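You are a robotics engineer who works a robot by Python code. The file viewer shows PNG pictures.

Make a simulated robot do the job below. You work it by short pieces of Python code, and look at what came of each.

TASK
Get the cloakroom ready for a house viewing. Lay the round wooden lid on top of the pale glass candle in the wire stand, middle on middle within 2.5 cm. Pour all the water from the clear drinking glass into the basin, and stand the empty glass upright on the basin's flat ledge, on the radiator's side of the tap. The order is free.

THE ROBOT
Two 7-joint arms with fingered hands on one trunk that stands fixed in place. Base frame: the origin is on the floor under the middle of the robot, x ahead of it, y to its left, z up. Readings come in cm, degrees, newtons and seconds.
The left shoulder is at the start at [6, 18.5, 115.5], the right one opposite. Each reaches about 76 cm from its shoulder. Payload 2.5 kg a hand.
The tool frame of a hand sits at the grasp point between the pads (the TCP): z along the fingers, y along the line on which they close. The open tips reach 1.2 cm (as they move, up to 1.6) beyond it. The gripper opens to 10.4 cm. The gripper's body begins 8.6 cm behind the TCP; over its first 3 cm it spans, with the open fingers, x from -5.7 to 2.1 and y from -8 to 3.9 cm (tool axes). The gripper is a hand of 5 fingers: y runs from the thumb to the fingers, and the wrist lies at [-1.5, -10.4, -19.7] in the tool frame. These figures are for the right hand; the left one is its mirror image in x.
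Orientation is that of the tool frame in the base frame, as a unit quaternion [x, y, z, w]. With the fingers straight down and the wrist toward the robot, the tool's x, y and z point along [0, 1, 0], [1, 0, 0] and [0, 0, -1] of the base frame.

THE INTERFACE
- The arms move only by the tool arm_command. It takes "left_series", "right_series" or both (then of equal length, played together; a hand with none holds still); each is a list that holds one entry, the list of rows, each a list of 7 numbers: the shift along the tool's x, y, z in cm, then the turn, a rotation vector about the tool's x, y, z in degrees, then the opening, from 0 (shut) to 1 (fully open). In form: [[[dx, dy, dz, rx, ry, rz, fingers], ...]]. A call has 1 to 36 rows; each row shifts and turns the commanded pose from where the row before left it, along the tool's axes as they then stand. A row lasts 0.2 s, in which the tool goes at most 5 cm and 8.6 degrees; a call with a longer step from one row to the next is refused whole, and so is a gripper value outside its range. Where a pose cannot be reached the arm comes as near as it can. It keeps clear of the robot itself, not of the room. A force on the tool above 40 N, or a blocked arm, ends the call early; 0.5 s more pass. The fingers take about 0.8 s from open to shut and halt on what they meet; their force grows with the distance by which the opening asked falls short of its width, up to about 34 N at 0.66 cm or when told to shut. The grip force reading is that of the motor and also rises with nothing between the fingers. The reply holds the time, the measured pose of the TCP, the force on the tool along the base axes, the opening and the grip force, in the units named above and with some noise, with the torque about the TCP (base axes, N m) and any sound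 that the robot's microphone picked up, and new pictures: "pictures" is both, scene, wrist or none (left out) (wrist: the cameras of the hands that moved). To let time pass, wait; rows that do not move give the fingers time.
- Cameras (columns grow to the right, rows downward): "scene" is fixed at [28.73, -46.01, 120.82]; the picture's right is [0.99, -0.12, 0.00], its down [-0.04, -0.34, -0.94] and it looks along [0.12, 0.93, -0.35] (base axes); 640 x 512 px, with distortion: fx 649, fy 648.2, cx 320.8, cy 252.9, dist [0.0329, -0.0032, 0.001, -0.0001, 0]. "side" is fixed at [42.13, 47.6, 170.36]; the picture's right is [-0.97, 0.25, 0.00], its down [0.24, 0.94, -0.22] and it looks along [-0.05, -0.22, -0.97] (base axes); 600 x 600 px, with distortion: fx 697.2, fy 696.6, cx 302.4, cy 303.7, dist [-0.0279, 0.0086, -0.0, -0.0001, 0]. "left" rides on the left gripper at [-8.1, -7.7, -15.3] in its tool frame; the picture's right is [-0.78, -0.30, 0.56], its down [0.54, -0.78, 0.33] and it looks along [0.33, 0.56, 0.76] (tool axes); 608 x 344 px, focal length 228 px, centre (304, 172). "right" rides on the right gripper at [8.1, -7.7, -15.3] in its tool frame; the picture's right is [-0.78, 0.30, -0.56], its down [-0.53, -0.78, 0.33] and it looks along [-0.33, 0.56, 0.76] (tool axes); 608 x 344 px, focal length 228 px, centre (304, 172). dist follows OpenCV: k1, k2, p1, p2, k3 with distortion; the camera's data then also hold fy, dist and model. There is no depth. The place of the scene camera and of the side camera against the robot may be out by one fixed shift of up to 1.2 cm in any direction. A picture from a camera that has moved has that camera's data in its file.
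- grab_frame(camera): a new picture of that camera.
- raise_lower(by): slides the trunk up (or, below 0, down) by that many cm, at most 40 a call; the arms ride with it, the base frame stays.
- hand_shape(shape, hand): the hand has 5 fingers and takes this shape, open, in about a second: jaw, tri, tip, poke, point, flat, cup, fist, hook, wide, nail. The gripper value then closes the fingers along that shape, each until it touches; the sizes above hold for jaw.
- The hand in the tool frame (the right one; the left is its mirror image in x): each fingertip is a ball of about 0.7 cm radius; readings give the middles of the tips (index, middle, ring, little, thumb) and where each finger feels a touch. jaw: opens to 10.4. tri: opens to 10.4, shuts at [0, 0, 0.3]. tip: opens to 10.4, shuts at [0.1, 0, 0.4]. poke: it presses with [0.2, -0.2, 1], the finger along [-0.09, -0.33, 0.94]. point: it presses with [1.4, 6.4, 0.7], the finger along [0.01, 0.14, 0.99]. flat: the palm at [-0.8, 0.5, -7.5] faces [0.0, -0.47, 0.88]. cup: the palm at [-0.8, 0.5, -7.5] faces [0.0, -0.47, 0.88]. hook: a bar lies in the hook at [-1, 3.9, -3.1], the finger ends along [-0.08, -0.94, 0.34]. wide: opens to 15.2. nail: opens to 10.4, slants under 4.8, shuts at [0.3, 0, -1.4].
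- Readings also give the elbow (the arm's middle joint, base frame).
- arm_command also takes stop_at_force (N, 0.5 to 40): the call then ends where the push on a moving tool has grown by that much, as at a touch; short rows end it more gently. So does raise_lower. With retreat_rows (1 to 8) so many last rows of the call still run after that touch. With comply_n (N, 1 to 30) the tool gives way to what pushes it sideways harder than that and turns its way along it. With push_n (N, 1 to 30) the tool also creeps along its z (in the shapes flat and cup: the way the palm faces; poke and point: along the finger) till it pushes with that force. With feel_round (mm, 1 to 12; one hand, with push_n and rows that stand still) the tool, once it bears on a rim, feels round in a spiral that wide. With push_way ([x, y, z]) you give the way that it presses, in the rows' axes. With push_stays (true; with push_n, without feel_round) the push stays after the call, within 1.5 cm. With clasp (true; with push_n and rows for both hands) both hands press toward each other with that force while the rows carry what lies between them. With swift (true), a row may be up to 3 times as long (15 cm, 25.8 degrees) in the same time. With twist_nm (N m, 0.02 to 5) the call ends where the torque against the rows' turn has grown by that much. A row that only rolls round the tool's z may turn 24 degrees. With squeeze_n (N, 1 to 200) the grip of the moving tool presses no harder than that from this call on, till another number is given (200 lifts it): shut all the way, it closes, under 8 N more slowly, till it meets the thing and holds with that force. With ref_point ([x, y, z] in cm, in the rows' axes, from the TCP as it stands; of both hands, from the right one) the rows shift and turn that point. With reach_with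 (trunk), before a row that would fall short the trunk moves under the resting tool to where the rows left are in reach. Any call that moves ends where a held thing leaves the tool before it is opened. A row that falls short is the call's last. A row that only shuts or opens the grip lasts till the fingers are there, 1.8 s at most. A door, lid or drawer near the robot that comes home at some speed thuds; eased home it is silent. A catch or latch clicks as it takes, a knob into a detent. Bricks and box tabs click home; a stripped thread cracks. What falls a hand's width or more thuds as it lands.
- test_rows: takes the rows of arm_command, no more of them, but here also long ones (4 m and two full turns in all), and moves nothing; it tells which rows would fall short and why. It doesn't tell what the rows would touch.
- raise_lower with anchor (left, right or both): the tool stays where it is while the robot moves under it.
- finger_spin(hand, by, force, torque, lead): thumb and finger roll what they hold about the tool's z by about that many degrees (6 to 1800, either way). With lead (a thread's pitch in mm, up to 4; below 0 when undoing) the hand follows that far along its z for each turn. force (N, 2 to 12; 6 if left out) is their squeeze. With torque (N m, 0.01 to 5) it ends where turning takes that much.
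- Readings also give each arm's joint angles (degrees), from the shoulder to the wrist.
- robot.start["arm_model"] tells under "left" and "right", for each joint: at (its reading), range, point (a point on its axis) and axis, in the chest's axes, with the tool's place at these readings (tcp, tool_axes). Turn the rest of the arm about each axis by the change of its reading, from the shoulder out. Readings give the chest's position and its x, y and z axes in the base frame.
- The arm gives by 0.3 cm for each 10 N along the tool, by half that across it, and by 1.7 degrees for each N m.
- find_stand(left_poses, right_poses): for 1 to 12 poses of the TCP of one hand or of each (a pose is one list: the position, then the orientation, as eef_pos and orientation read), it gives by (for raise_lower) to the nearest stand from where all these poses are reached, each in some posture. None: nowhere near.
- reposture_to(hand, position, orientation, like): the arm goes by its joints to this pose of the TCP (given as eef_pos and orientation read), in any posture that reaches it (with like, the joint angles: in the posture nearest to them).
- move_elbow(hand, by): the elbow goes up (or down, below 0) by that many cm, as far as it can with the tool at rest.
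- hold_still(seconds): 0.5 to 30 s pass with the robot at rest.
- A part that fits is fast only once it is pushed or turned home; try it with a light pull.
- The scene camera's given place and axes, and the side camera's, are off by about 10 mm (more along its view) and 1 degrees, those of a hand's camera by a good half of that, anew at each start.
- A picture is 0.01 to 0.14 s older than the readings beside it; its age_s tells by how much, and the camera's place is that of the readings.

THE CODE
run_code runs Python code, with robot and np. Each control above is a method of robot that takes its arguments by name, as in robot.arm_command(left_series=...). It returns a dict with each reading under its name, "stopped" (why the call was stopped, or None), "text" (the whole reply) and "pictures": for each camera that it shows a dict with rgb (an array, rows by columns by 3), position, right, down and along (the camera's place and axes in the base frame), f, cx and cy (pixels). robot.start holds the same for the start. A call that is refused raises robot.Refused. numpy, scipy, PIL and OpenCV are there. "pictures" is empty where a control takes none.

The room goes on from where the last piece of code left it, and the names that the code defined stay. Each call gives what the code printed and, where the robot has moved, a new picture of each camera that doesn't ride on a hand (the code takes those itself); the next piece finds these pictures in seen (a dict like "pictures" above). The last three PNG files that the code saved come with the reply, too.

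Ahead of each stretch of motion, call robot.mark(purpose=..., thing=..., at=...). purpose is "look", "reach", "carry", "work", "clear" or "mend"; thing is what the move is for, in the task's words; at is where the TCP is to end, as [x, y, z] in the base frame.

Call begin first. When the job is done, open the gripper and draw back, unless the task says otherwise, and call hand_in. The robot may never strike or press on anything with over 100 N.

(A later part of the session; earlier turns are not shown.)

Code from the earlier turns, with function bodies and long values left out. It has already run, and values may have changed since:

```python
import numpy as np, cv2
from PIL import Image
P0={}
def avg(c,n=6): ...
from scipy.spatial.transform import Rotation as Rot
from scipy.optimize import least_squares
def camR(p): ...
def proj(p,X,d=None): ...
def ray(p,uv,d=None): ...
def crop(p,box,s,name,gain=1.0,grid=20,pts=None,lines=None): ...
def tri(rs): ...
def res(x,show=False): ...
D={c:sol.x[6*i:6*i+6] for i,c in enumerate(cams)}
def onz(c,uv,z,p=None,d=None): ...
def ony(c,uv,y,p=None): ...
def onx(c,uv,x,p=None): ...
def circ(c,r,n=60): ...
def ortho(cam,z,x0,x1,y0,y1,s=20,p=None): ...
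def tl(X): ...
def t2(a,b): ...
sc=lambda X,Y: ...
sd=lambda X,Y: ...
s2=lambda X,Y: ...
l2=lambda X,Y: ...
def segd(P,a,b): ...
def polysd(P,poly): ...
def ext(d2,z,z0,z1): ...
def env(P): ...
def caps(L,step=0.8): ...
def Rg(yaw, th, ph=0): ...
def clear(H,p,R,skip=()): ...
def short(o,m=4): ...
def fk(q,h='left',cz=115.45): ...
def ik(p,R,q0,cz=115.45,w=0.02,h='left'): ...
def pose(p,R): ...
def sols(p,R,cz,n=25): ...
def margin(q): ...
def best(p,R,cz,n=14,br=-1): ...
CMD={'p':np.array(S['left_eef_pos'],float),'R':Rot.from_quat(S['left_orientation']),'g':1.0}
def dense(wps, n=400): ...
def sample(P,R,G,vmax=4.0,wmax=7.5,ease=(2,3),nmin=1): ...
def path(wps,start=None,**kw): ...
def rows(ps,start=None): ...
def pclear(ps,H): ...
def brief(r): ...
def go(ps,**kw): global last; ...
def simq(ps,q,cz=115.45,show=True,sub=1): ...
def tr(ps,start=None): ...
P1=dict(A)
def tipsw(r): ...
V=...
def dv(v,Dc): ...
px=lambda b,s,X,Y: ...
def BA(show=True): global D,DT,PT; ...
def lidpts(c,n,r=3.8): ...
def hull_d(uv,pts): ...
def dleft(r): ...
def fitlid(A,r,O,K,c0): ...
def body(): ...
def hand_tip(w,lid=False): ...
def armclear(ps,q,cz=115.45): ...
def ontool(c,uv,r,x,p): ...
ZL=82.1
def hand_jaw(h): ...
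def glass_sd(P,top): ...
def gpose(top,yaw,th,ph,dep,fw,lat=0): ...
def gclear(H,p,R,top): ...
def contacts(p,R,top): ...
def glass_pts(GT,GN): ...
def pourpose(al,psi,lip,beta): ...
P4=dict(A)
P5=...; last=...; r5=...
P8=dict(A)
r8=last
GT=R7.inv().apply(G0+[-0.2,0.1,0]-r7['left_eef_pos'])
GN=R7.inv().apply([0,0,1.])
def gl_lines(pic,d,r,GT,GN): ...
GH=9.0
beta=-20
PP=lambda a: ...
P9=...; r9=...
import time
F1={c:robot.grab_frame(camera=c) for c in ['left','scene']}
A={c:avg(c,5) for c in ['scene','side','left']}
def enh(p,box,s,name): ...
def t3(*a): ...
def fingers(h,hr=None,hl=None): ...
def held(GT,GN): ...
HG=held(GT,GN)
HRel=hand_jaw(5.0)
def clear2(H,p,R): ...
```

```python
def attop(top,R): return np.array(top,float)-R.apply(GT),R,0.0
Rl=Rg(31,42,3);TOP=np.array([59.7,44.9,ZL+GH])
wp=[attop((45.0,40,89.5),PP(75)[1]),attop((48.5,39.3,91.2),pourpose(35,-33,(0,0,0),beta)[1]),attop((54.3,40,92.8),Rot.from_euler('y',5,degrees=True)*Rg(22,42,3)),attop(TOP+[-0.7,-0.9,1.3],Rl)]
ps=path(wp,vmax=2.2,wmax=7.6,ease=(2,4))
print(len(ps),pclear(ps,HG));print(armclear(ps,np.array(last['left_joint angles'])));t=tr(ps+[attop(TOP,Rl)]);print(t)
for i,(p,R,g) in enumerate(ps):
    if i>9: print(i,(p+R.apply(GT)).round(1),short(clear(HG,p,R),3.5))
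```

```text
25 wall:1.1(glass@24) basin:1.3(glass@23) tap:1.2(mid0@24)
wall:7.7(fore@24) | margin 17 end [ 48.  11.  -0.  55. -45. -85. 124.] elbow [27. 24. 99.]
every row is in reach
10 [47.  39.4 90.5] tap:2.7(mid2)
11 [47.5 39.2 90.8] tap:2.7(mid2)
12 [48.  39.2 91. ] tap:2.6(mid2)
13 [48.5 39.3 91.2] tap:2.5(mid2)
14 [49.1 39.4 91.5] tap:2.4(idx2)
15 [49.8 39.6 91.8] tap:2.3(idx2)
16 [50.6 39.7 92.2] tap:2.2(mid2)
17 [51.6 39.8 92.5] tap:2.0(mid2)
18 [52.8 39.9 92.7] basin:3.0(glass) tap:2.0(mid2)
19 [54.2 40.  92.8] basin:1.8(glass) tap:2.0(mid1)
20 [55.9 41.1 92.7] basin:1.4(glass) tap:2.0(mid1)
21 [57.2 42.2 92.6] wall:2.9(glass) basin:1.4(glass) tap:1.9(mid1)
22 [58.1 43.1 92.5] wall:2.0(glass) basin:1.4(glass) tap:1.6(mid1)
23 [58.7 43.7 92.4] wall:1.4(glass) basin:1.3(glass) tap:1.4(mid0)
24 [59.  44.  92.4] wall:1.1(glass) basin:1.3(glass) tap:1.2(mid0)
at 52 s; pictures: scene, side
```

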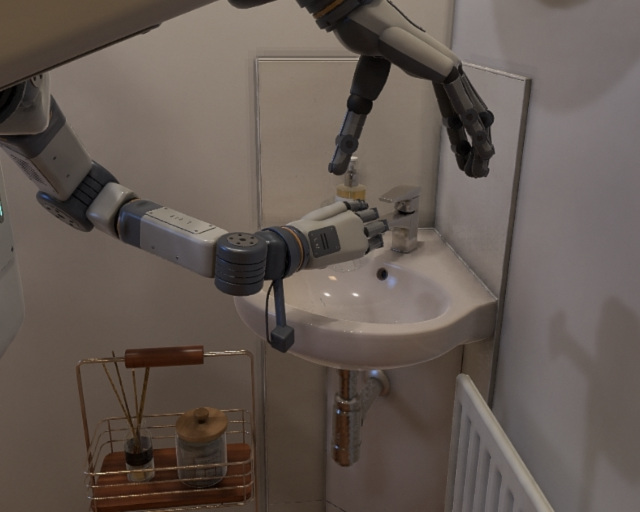

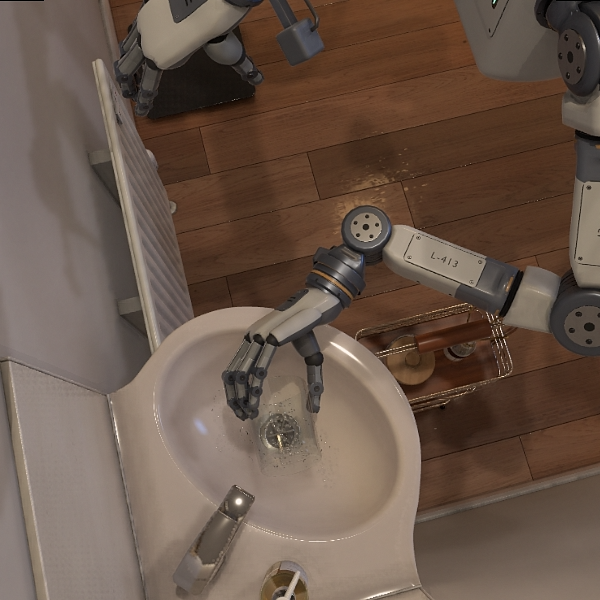

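```python
wp=[attop((45.0,39.5,89.5),PP(75)[1]),attop((48.5,38.4,91.4),pourpose(35,-33,(0,0,0),beta)[1]),attop((54.3,39.3,93.1),Rot.from_euler('y',5,degrees=True)*Rg(22,42,3)),attop(TOP+[-0.7,-1.0,1.4],Rl)]
ps=path(wp,vmax=2.2,wmax=7.6,ease=(2,4))
print(len(ps),pclear(ps,HG));t=tr(ps);print(t)
print('cam x',max((p+R.apply([-8.7,-8.65,-16.6]))[0] for p,R,g in ps+[attop(TOP,Rl)]))
if t.startswith('every'):
    robot.mark(purpose='carry',thing='clear drinking glass',at=[float(x) for x in attop(TOP,Rl)[0].round(1)])
    r=go(ps)
    A={c:avg(c,5) for c in ['scene','side','left']};P10=dict(A);r10=last
    crop(A['left'],(200,80,420,320),5,'a.png',1.3,10,None,gl_lines(A['left'],dleft(r),r,GT,GN))
    crop(A['scene'],(380,180,490,300),9,'b.png',1.7,10,None,gl_lines(A['scene'],D['scene'],r,GT,GN))
    crop(A['side'],(70,360,260,550),6,'c.png',1.4,10,None,gl_lines(A['side'],D['side'],r,GT,GN))
```

```text
25 wall:1.1(glass@24) basin:1.4(glass@23) tap:1.3(mid0@24)
every row is in reach
cam x 60.80336368747427
err [ 0.14 -0.11  0.03] [ 0.3  0.3 -0.3]
stopped None
clock 56.9
left_eef_pos [59.28, 43.78, 90.48]
left_orientation [-0.237, 0.903, 0.122, 0.337]
left_force [0.4, -1.1, -2.2]
left_torque [-0.03, -0.02, 0.02]
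left_gripper_width 6.62
left_grip_force 22.2
left_fingertips [[-0.58, 4.25, 0.43], [1.1, 4.18, 0.43], [2.7, 3.62, -0.05], [4.29, 3.93, -1.16], [0.02, -4.19, 0.26]]
left_joint angles [48.6, 12.5, -3.4, 54.4, -42.9, -86.1, 124.9]
left_elbow [26.93, 24.19, 99.81]
chest position [0.1, -0.08, 115.42]
["left joints allow a turn about the tool's z of: [140.0, -50.0]"] ['left_touch: [[-0.64, 3.78, 0.31], [1.09, 3.82, 0.26], [2.52, 3.18, 0.11], -, [-0.05, -3.8, 0.28]]']
at 57 s; pictures: scene, side, a.png, b.png, c.png
```

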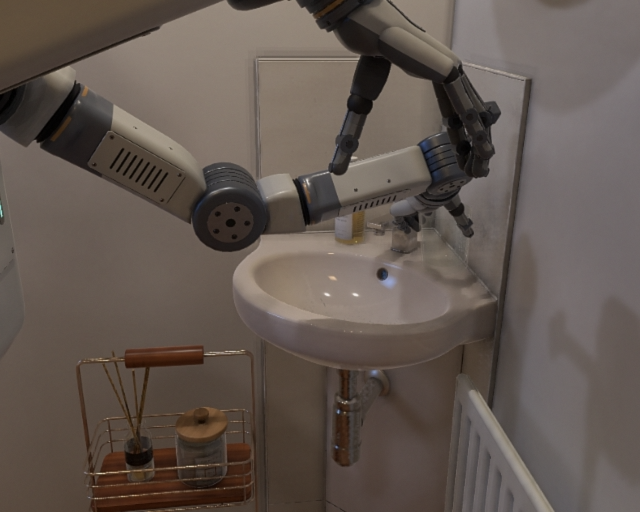

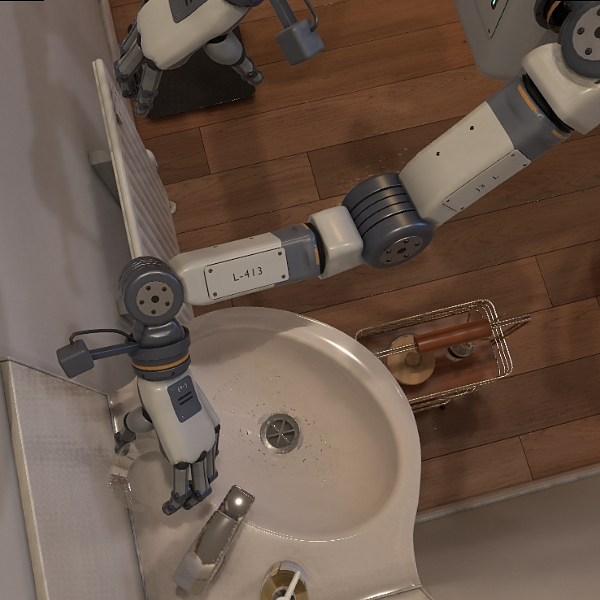

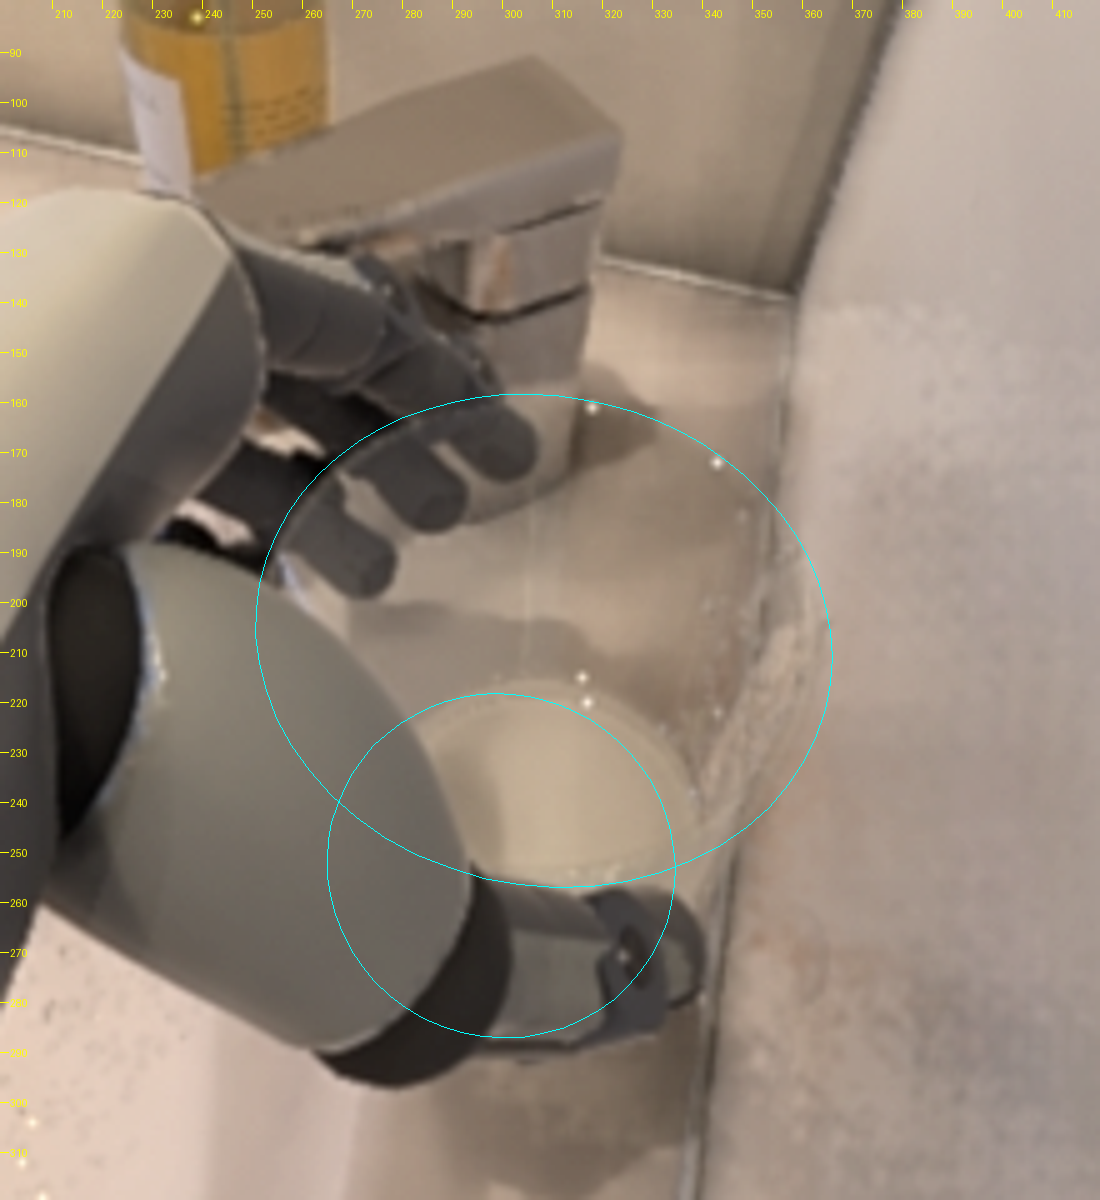

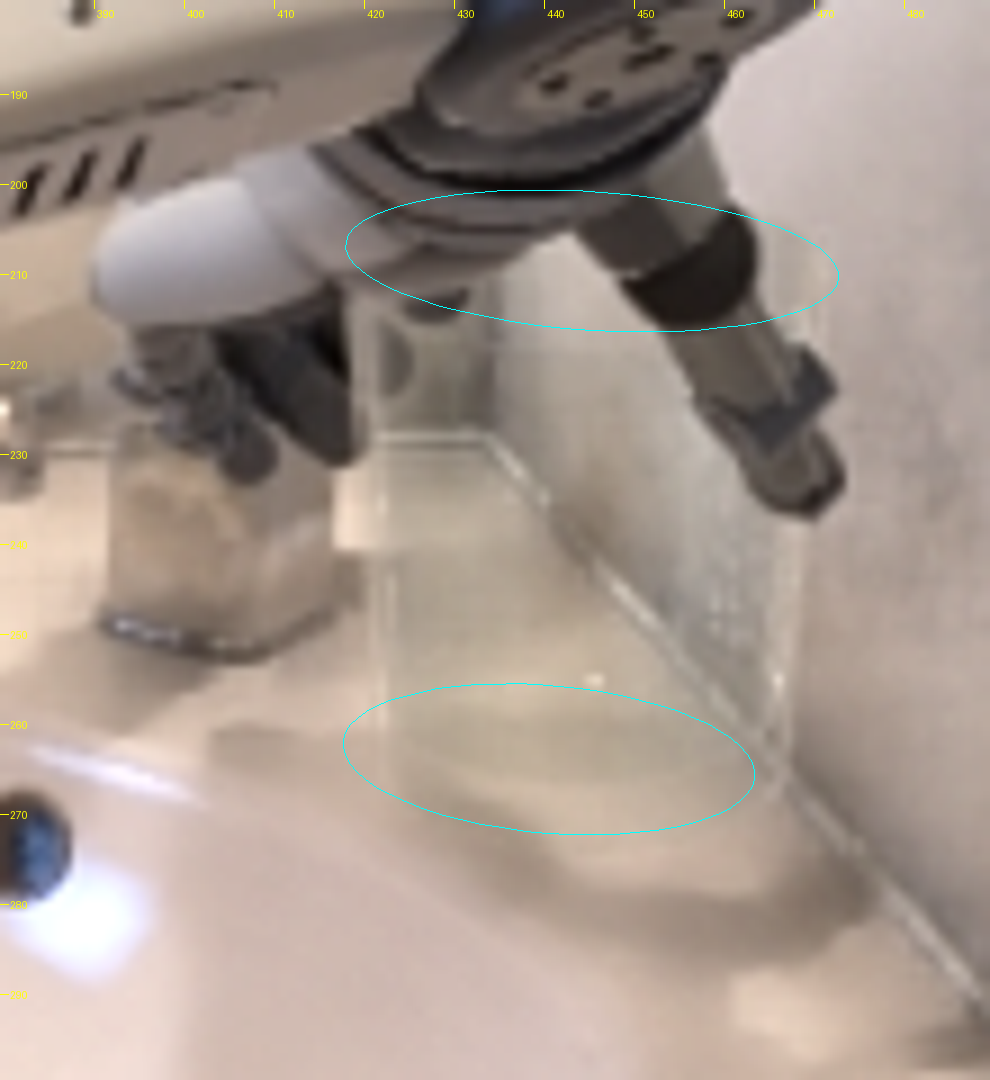

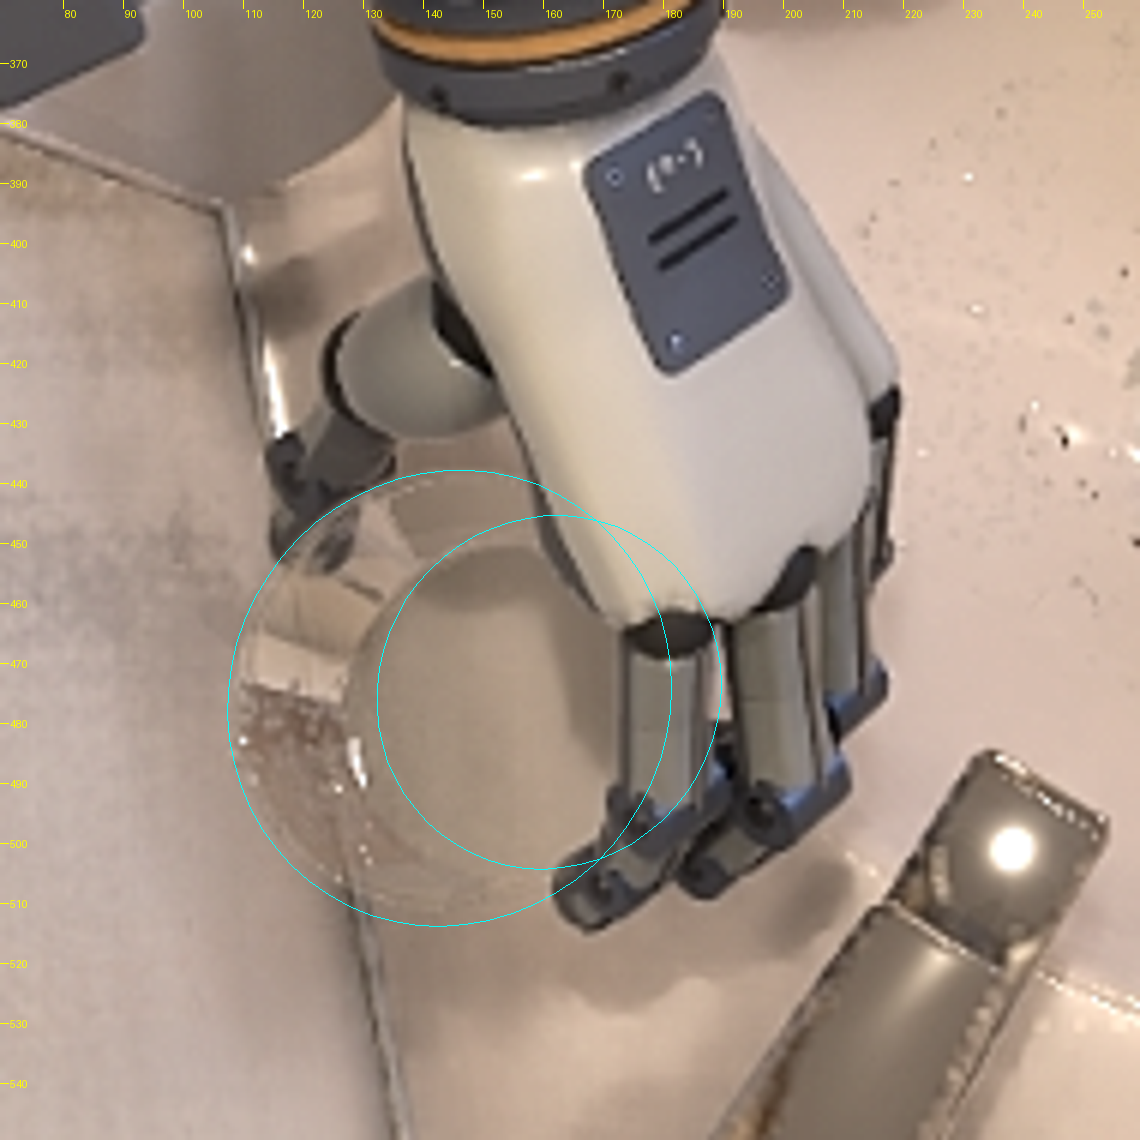

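```python
def ring(c,n,r,k=120):
    n=n/np.linalg.norm(n);u=np.cross(n,[0,1,0]);u/=np.linalg.norm(u);v=np.cross(n,u);t=np.linspace(0,2*np.pi,k,endpoint=False);return c+r*(np.outer(np.cos(t),u)+np.outer(np.sin(t),v))
dd={'scene':D['scene'],'side':D['side'],'left':dleft(r10)}
rimO={'left':[px((200,80),5,*a) for a in [(592,404),(717,460),(400,426),(300,506),(828,640)]],'side':[px((70,360),6,*a) for a in [(234,700),(248,610),(266,820),(330,884),(440,919)]]}
floO={'left':[px((200,80),5,*a) for a in [(535,678),(600,688),(660,725),(695,790),(450,705)]],'side':[px((70,360),6,*a) for a in [(345,690),(362,640),(400,595),(400,810),(460,850),(520,868)]]}
silO=[px((380,180),9,*a) for a in [(360,450),(371,750),(827,300),(805,550),(785,760)]]
Rm=Rot.from_quat(r10['left_orientation']);pm=np.array(r10['left_eef_pos'])
def f(x):
    c=x[:3];n=np.array([x[3],x[4],1]);n/=np.linalg.norm(n);o=[]
    for k in rimO: o+=list(polysd(np.array(rimO[k]),proj(P10[k],ring(c,n,x[5]),dd[k])))
    for k in floO: o+=list(polysd(np.array(floO[k]),proj(P10[k],ring(c-8.1*n,n,x[6]),dd[k])))
    o+=list(hull_d(proj(P10['scene'],np.r_[ring(c,n,x[5]),ring(c-9*n,n,x[7])],dd['scene']),silO))
    o+=[(x[2]-(pm+Rm.apply(GT))[2])/0.2,(x[6]-3.25)/0.15,(x[7]-3.45)/0.15]
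    return np.array(o)
s=least_squares(f,np.r_[pm+Rm.apply(GT),0,0,4,3.25,3.45],diff_step=1e-4,loss='soft_l1');print(s.fun.round(1));print(s.x.round(3),pm+Rm.apply(GT),Rm.apply(GN))
n=np.array([s.x[3],s.x[4],1]);n/=np.linalg.norm(n)
GT2=Rm.inv().apply(s.x[:3]-pm);GN2=Rm.inv().apply(n);RT=s.x[5];RB=s.x[7]
print(GT2,GN2,'theta',np.degrees(np.arctan2(-GN2[0],-GN2[2])),'phi',np.degrees(np.arcsin(GN2[1])))
crop(P10['left'],(200,80,420,320),5,'a.png',1.3,10,None,gl_lines(P10['left'],dd['left'],r10,GT2,GN2))
crop(P10['scene'],(380,180,490,300),9,'b.png',1.7,10,None,gl_lines(P10['scene'],D['scene'],r10,GT2,GN2))
```

```text
[-0.4 -1.3  0.3 -0.   0.4 -0.5  0.3 -0.   0.2  0.9  0.6  1.2  1.6  0.4
 -0.4  0.9  0.5 -0.6 -2.6 -2.6 -0.7 -0.3  0.5 -0.2 -0.1 -0.1  0.3  0.2
  0.2]
[ 5.9042e+01  4.3633e+01  9.2596e+01 -7.5000e-02 -3.5000e-02  3.9840e+00
  3.2830e+00  3.4830e+00] [59.14810328 43.7789654  92.53046389] [ 0.00337127 -0.00327063  0.99998897]
[-1.20223187  0.12376443 -1.75958486] [-0.60230185  0.06856754 -0.79531816] theta 37.13698611214245 phi 3.931715589020648
at 57 s; pictures: a.png, b.png
```

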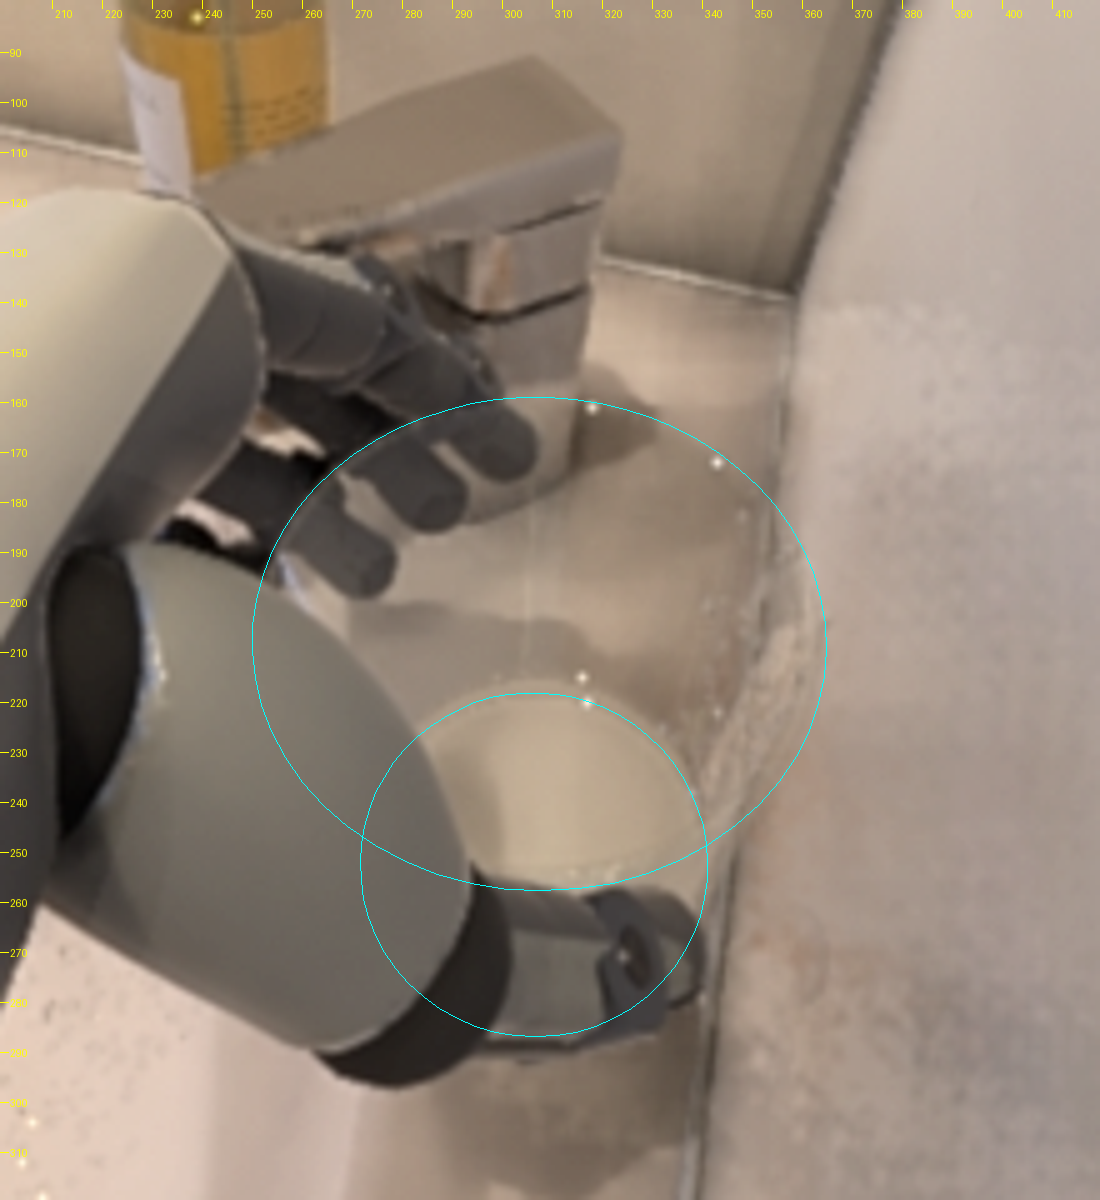

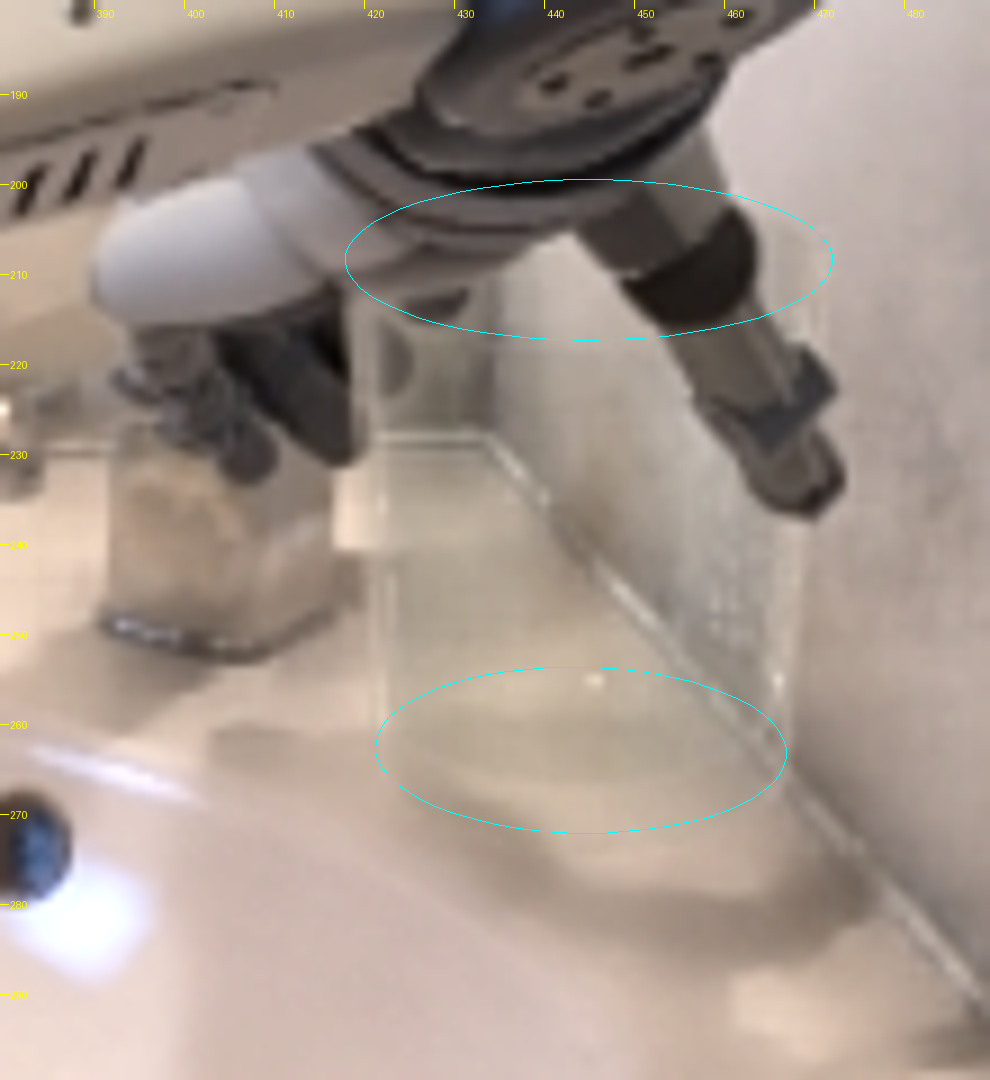

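```python
ca=np.array([0.33,0.56,0.76]);cr=np.array([-0.78,-0.30,0.56]);cd=np.array([0.54,-0.78,0.33]);c0=np.array([-8.1,-7.7,-15.3])
def cambox(cen,hw,hd): return np.array([cen+a*hw*cr+b*hw*cd+c*hd*ca for a in(-1,1) for b in(-1,1) for c in(-1,1)])
B=cambox(c0-1.7*ca,1.3,1.1)
Bw=pm+Rm.apply(B);print(Bw.round(1))
crop(P10['side'],(30,300,150,400),9,'a.png',1.4,10,proj(P10['side'],Bw,D['side']))
R8=Rot.from_quat(r8['left_orientation']);B8=np.array(r8['left_eef_pos'])+R8.apply(B)
crop(P8['scene'],(270,130,350,210),10,'b.png',1.8,10,proj(P8['scene'],B8,D['scene']))
GT,GN=GT2,GN2;HG=held(GT,GN)
for th in [37.5,39]:
  for yaw in [22,25,28,31]:
    R=Rg(yaw,th,3.5);base=np.array([59.75,44.8,ZL]);p=base-R.apply(GT-GH*GN);print(th,yaw,'box gap',(64.1-(p+R.apply(B))[:,0].max()).round(2),'open',clear2(HRel,p,R),'held',clear2(HG,p,R))
```

```text
[[ 58.8  33.  109.6]
 [ 58.6  34.4 108. ]
 [ 59.4  31.1 107.9]
 [ 59.2  32.5 106.3]
 [ 61.4  33.6 109.8]
 [ 61.2  35.  108.2]
 [ 61.9  31.7 108.1]
 [ 61.7  33.1 106.5]]
37.5 22 box gap 2.22 open {'wall': (1.57, 'th2'), 'tap': (0.58, 'mid0')} held {'wall': (0.47, 'glass'), 'tap': (0.75, 'mid0')}
37.5 25 box gap 1.61 open {'wall': (1.1, 'cam'), 'tap': (0.63, 'mid0')} held {'wall': (0.46, 'glass'), 'tap': (0.8, 'mid0')}
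37.5 28 box gap 1.0 open {'wall': (0.58, 'cam'), 'tap': (0.69, 'mid0')} held {'wall': (0.45, 'glass'), 'tap': (0.87, 'mid0')}
37.5 31 box gap 0.41 open {'wall': (0.05, 'cam'), 'tap': (0.78, 'mid0')} held {'wall': (0.05, 'cam'), 'tap': (0.96, 'mid0')}
39 22 box gap 2.84 open {'wall': (1.73, 'th2'), 'tap': (0.48, 'mid0')} held {'wall': (0.69, 'glass'), 'tap': (0.65, 'mid0')}
39 25 box gap 2.21 open {'wall': (1.49, 'th2'), 'tap': (0.54, 'mid0')} held {'wall': (0.68, 'glass'), 'tap': (0.72, 'mid0')}
39 28 box gap 1.59 open {'wall': (1.16, 'cam'), 'tap': (0.62, 'mid0')} held {'wall': (0.66, 'glass'), 'tap': (0.8, 'mid0')}
39 31 box gap 0.98 open {'wall': (0.62, 'cam'), 'tap': (0.72, 'mid0')} held {'wall': (0.62, 'cam'), 'tap': (0.9, 'mid0')}
at 57 s; pictures: a.png, b.png
```

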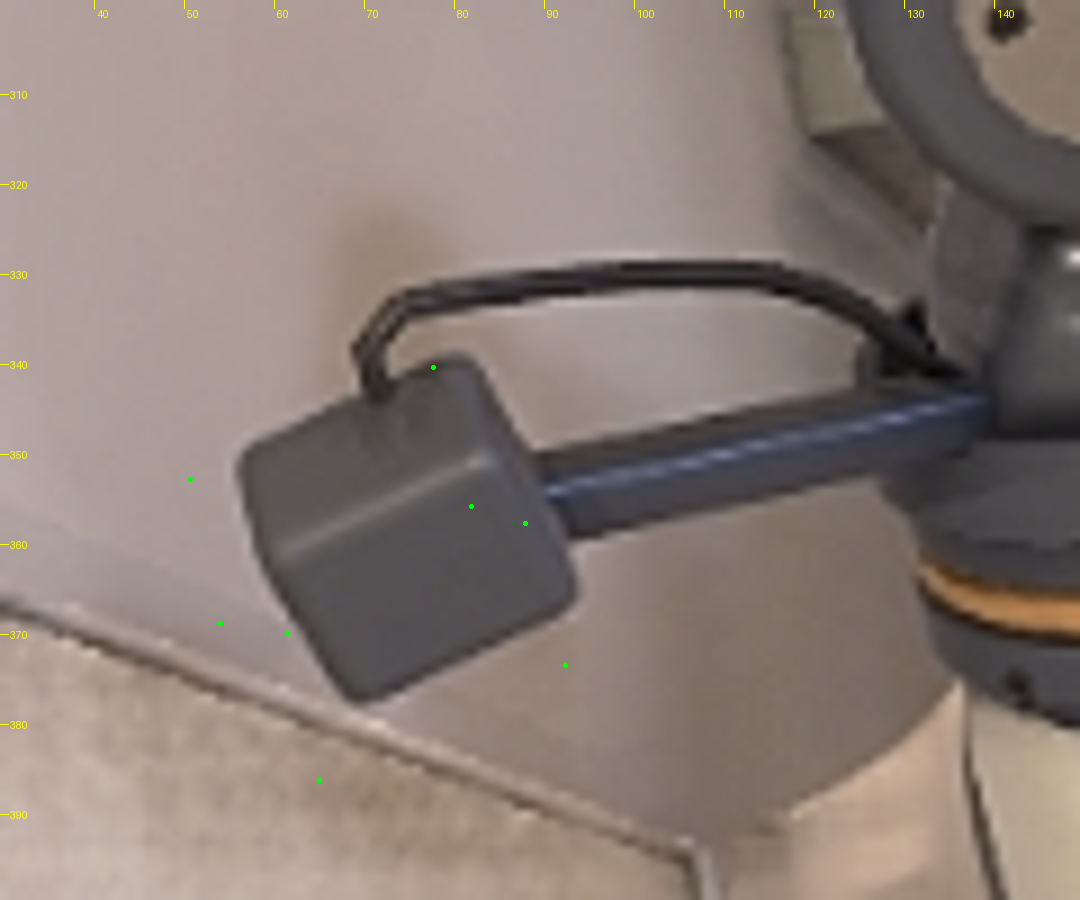

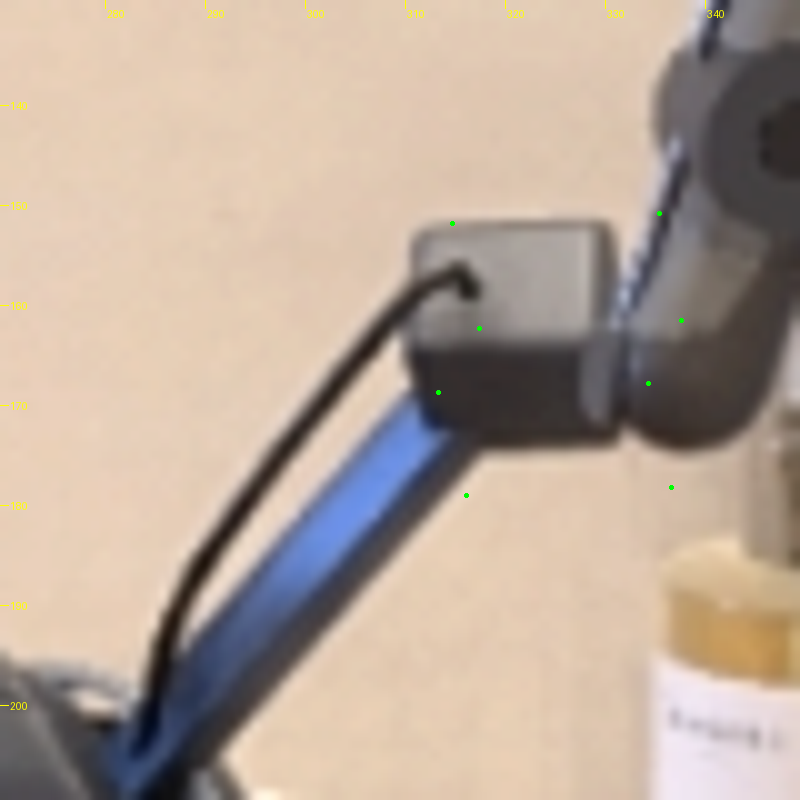

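```python
Rl=Rg(29,37.5,3.7);base=np.array([59.75,44.8,ZL]);pl=base-Rl.apply(GT-GH*GN)
off=CMD['p']-np.array(last['left_eef_pos']);print(off,pl)
plc=pl+off*0.7
ps=path([(plc+[0,0,0.6],Rl,0)],vmax=0.5,wmax=1.8,ease=(1,0))+[(plc+[0,0,z],Rl,0) for z in (0.35,0.15,0,-0.15,-0.3,-0.45)]
print(len(ps),pclear(ps[:-3],HG),tr(ps))
r=go(ps,stop_at_force=3.5)
print('base z',(np.array(r['left_eef_pos'])+Rot.from_quat(r['left_orientation']).apply(GT-GH*GN)).round(2))
A={c:avg(c,5) for c in ['scene','side','left']};P11=dict(A);r11=last
crop(A['left'],(200,80,420,320),5,'a.png',1.3,10,None,gl_lines(A['left'],dleft(r),r,GT,GN))
crop(A['scene'],(380,180,490,300),9,'b.png',1.7,10,None,gl_lines(A['scene'],D['scene'],r,GT,GN))
crop(A['side'],(70,360,260,550),6,'c.png',1.4,10,None,gl_lines(A['side'],D['side'],r,GT,GN))
```

```text
[-0.13590054  0.10917154 -0.02961413] [59.77855558 44.87324514 88.96835008]
10 wall:0.5(cam@3) basin:-0.0(glass@6) tap:0.8(mid0@3) every row is in reach
err [ 0.18 -0.26  0.82] [ 0.1  0.2 -0.1]
stopped stopped in row 7 (left hand): the force on the tool changed by as much as was asked; the commanded pose now lies on the row's line, as far along as the tool got
clock 58.9
left_eef_pos [59.86, 44.69, 89.32]
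left_orientation [-0.226, 0.92, 0.111, 0.302]
left_force [0.9, -0.2, -0.9]
left_torque [-0.01, 0.04, 0.04]
left_gripper_width 6.63
left_grip_force 22.2
left_fingertips [[-0.58, 4.25, 0.43], [1.1, 4.18, 0.43], [2.7, 3.62, -0.05], [4.29, 3.93, -1.16], [-0.19, -4.18, 0.29]]
left_joint angles [52.6, 13.3, -2.7, 46.3, -41.1, -83.3, 122.2]
left_elbow [27.97, 24.26, 101.01]
chest position [0.08, -0.09, 115.42]
["left joints allow a turn about the tool's z of: [130.0, -20.0]", "stopped in row 7 (left hand): the force on the tool changed by as much as was asked; the commanded pose now lies on the row's line, as far along as the tool got"] ['left_touch: [[-0.62, 3.81, 0.19], [1.15, 3.84, 0.35], [2.58, 3.17, 0.15], -, [-0.01, -3.79, 0.32]]']
base z [59.8  44.63 82.45]
at 59 s; pictures: scene, side, a.png, b.png, c.png
```

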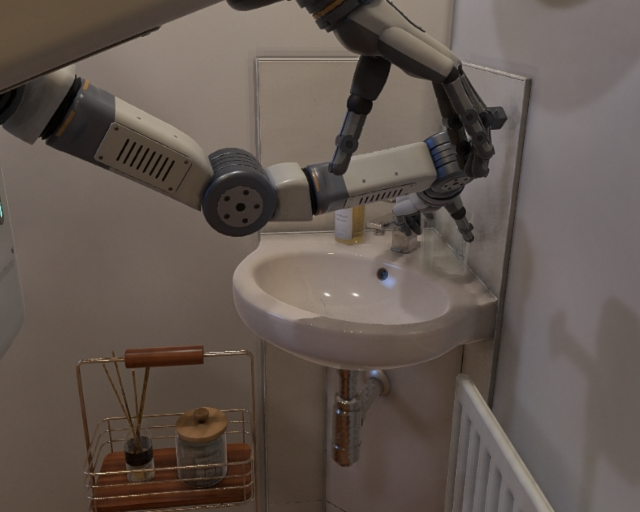

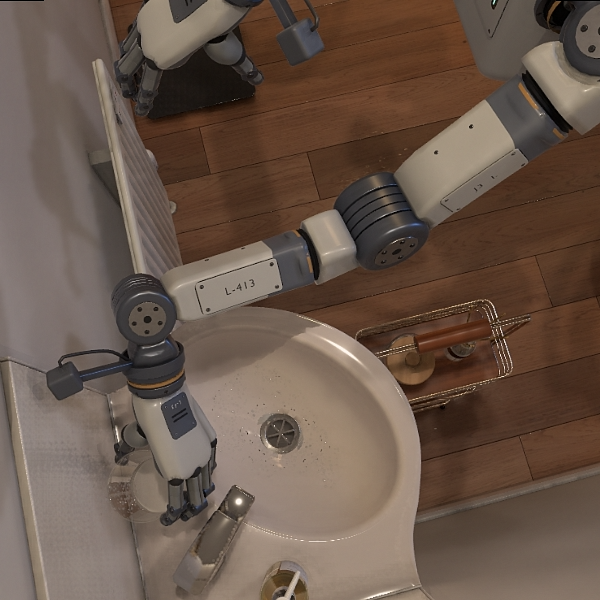

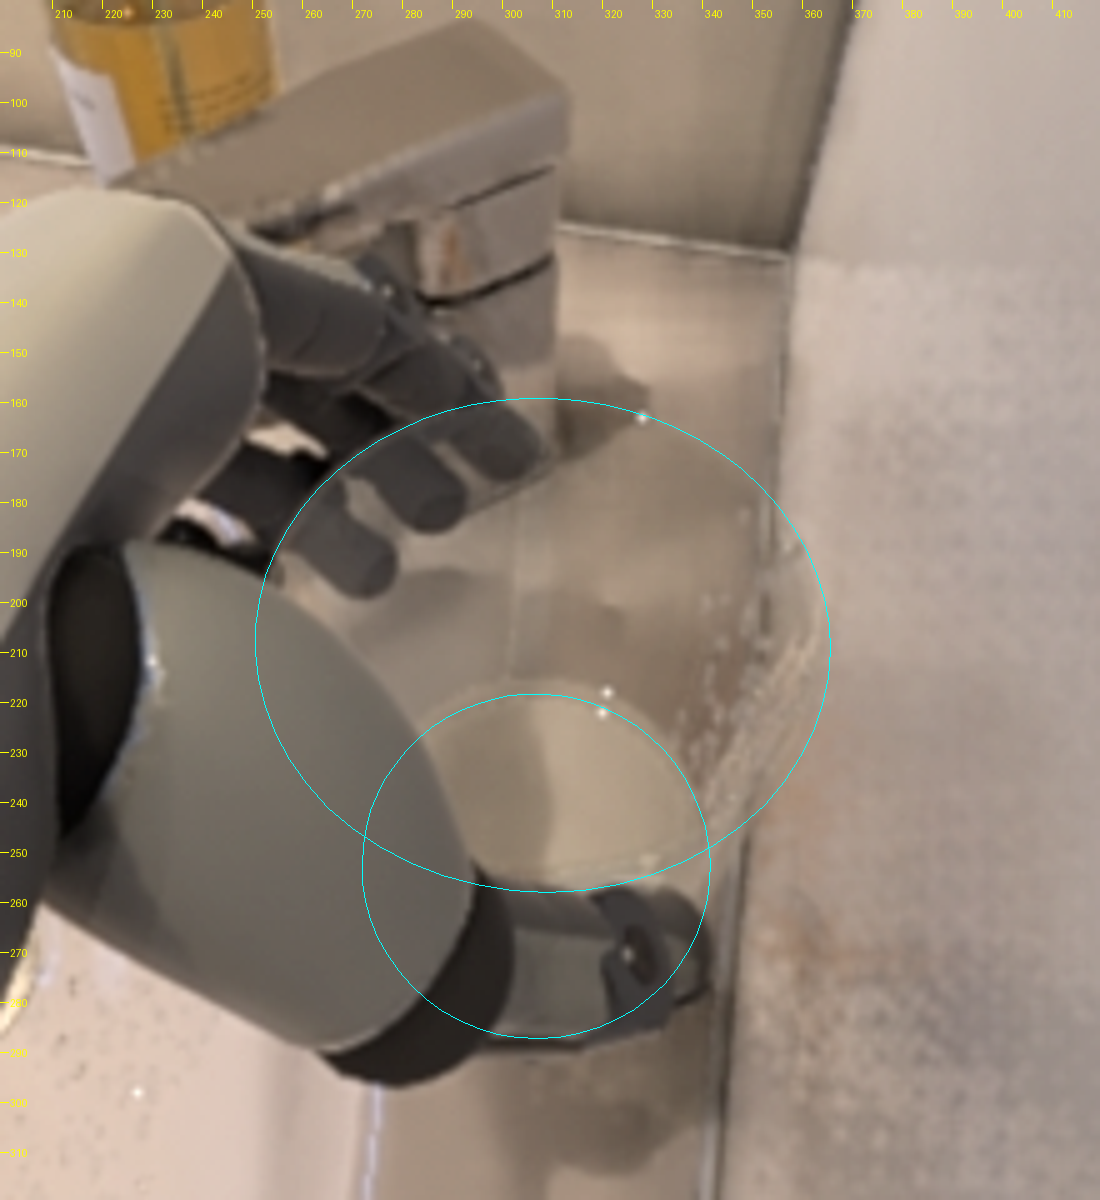

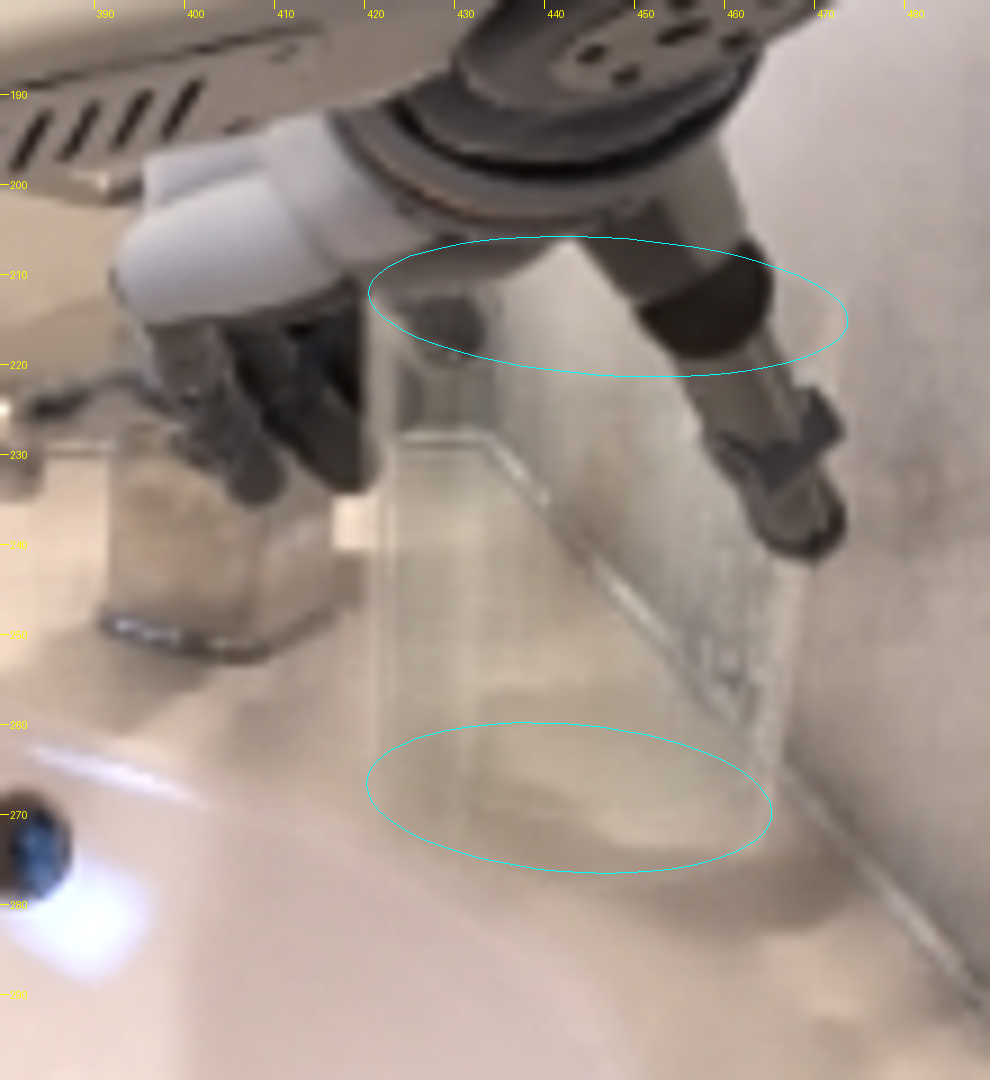

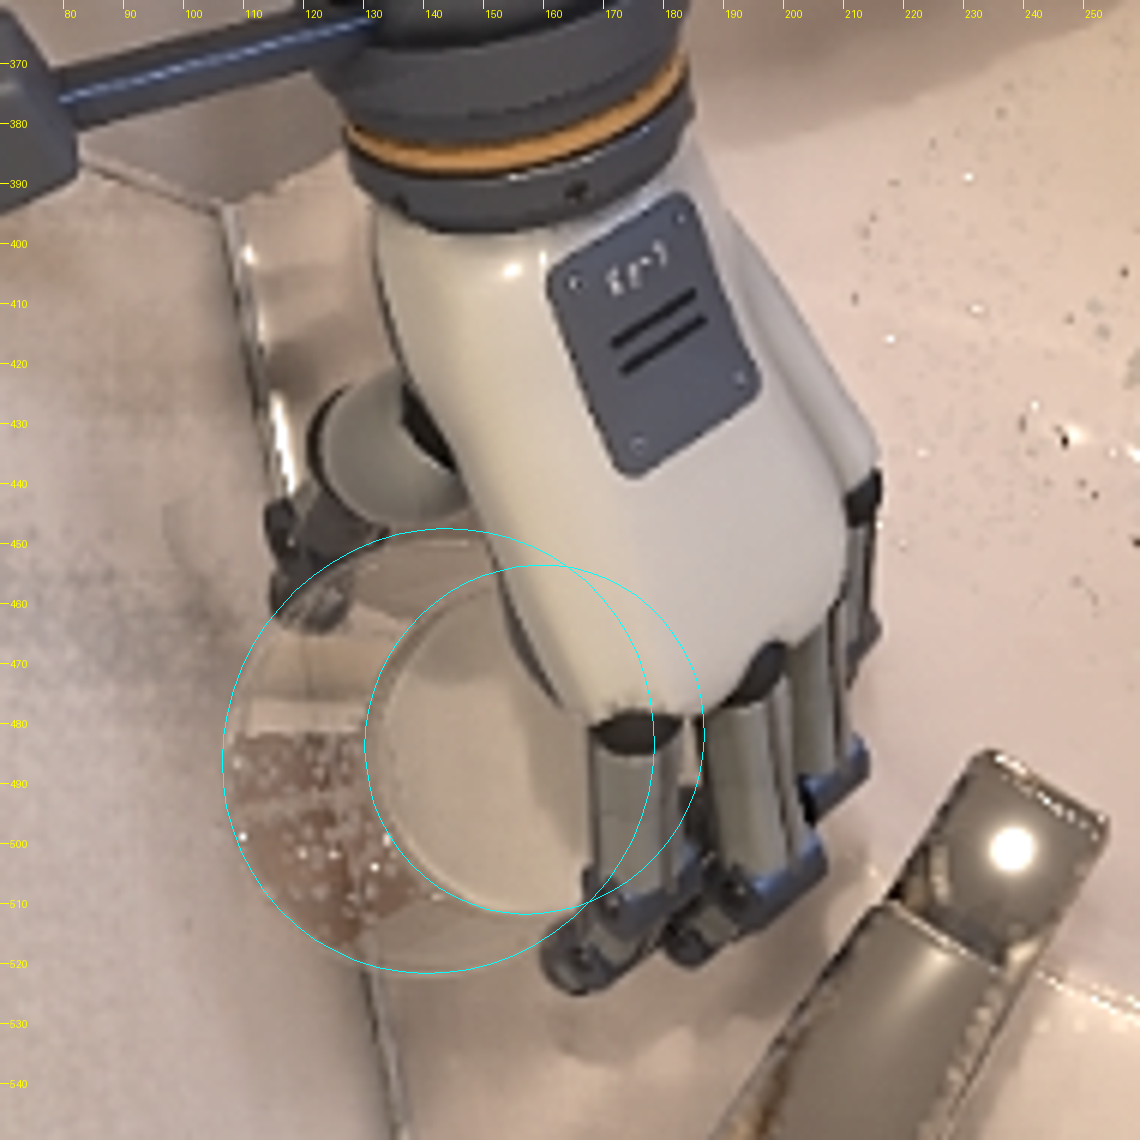

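```python
pm=np.array(last['left_eef_pos']);Rm=Rot.from_quat(last['left_orientation']);top=pm+Rm.apply(GT);print(top)
Hh=hand_jaw(5.15)
for dxy in [(0,0),(-0.8,-0.7),(-1.5,-1.3)]:
    print(dxy)
    for z in [0,1,2,3,4,5,6]:
        p=pm+np.r_[np.array(dxy)*z/5,z];g=gclear(Hh,p,Rm,top);k=min(g,key=g.get);print('  ',z,k,g[k],clear2(Hh,p,Rm))
robot.mark(purpose='clear',thing='clear drinking glass',at=[48.0,36.0,100.0])
r=go([(CMD['p'],CMD['R'],0.85)])
A={c:avg(c,5) for c in ['scene','side','left']};P12=dict(A);r12=last
crop(A['left'],(200,80,420,320),5,'a.png',1.3,10,None,gl_lines(A['left'],dleft(r),r,GT,GN))
crop(A['scene'],(380,180,490,300),9,'b.png',1.7,10,None,gl_lines(A['scene'],D['scene'],r,GT,GN))
crop(A['side'],(70,360,260,550),6,'c.png',1.4,10,None,gl_lines(A['side'],D['side'],r,GT,GN))
```

```text
[59.77216803 44.61803345 91.45164827]
(0, 0)
   0 idx1 0.07 {'wall': (0.22, 'cam'), 'tap': (0.91, 'mid0')}
   1 idx1 0.37 {'wall': (0.22, 'cam'), 'tap': (0.91, 'mid0')}
   2 th2 0.37 {'wall': (0.22, 'cam'), 'tap': (0.97, 'mid0')}
   3 th2 0.4 {'wall': (0.22, 'cam'), 'tap': (1.18, 'mid1')}
   4 th2 0.94 {'wall': (0.22, 'cam'), 'tap': (1.4, 'mid1')}
   5 ring2 1.52 {'wall': (0.22, 'cam'), 'tap': (1.56, 'ring1')}
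   6 ring2 2.26 {'wall': (0.22, 'cam'), 'tap': (1.75, 'lit2')}
(-0.8, -0.7)
   0 idx1 0.07 {'wall': (0.22, 'cam'), 'tap': (0.91, 'mid0')}
   1 idx2 0.31 {'wall': (0.38, 'cam'), 'tap': (0.9, 'mid0')}
   2 idx2 0.42 {'wall': (0.54, 'cam'), 'tap': (0.95, 'mid0')}
   3 mid2 0.54 {'wall': (0.7, 'cam'), 'tap': (1.15, 'mid1')}
   4 mid2 1.0 {'wall': (0.86, 'cam'), 'tap': (1.36, 'mid1')}
   5 ring2 1.72 {'wall': (1.02, 'cam'), 'tap': (1.53, 'ring1')}
   6 ring2 2.46 {'wall': (1.18, 'cam'), 'tap': (1.86, 'ring2')}
(-1.5, -1.3)
   0 idx1 0.07 {'wall': (0.22, 'cam'), 'tap': (0.91, 'mid0')}
   1 idx2 0.27 {'wall': (0.52, 'cam'), 'tap': (0.9, 'mid0')}
   2 idx2 0.33 {'wall': (0.82, 'cam'), 'tap': (0.94, 'mid0')}
   3 mid2 0.58 {'wall': (1.12, 'cam'), 'tap': (1.12, 'mid1')}
   4 mid2 1.07 {'wall': (1.42, 'cam'), 'tap': (1.32, 'mid1')}
   5 mid2 1.88 {'wall': (1.72, 'cam'), 'tap': (1.6, 'mid1')}
   6 ring2 2.78 {'wall': (2.02, 'cam'), 'tap': (2.06, 'ring2')}
err [0.01 0.01 0.02] [ 0.1 -0.2  0. ]
stopped None
clock 60.1
left_eef_pos [59.87, 44.7, 89.34]
left_orientation [-0.226, 0.919, 0.111, 0.304]
left_force [-0.4, 0.8, 1.0]
left_torque [-0.02, 0.0, -0.01]
left_gripper_width 8.95
left_grip_force 0.1
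left_fingertips [[-0.58, 5.14, 0.35], [1.15, 5.18, 0.41], [2.64, 5.25, 0.04], [4.33, 5.24, -1.62], [0.07, -5.17, 0.32]]
left_joint angles [52.6, 13.3, -2.8, 46.2, -41.2, -83.2, 122.4]
left_elbow [27.97, 24.26, 101.01]
chest position [0.07, -0.1, 115.42]
["left joints allow a turn about the tool's z of: [130.0, -20.0]"] []
at 60 s; pictures: scene, side, a.png, b.png, c.png
```

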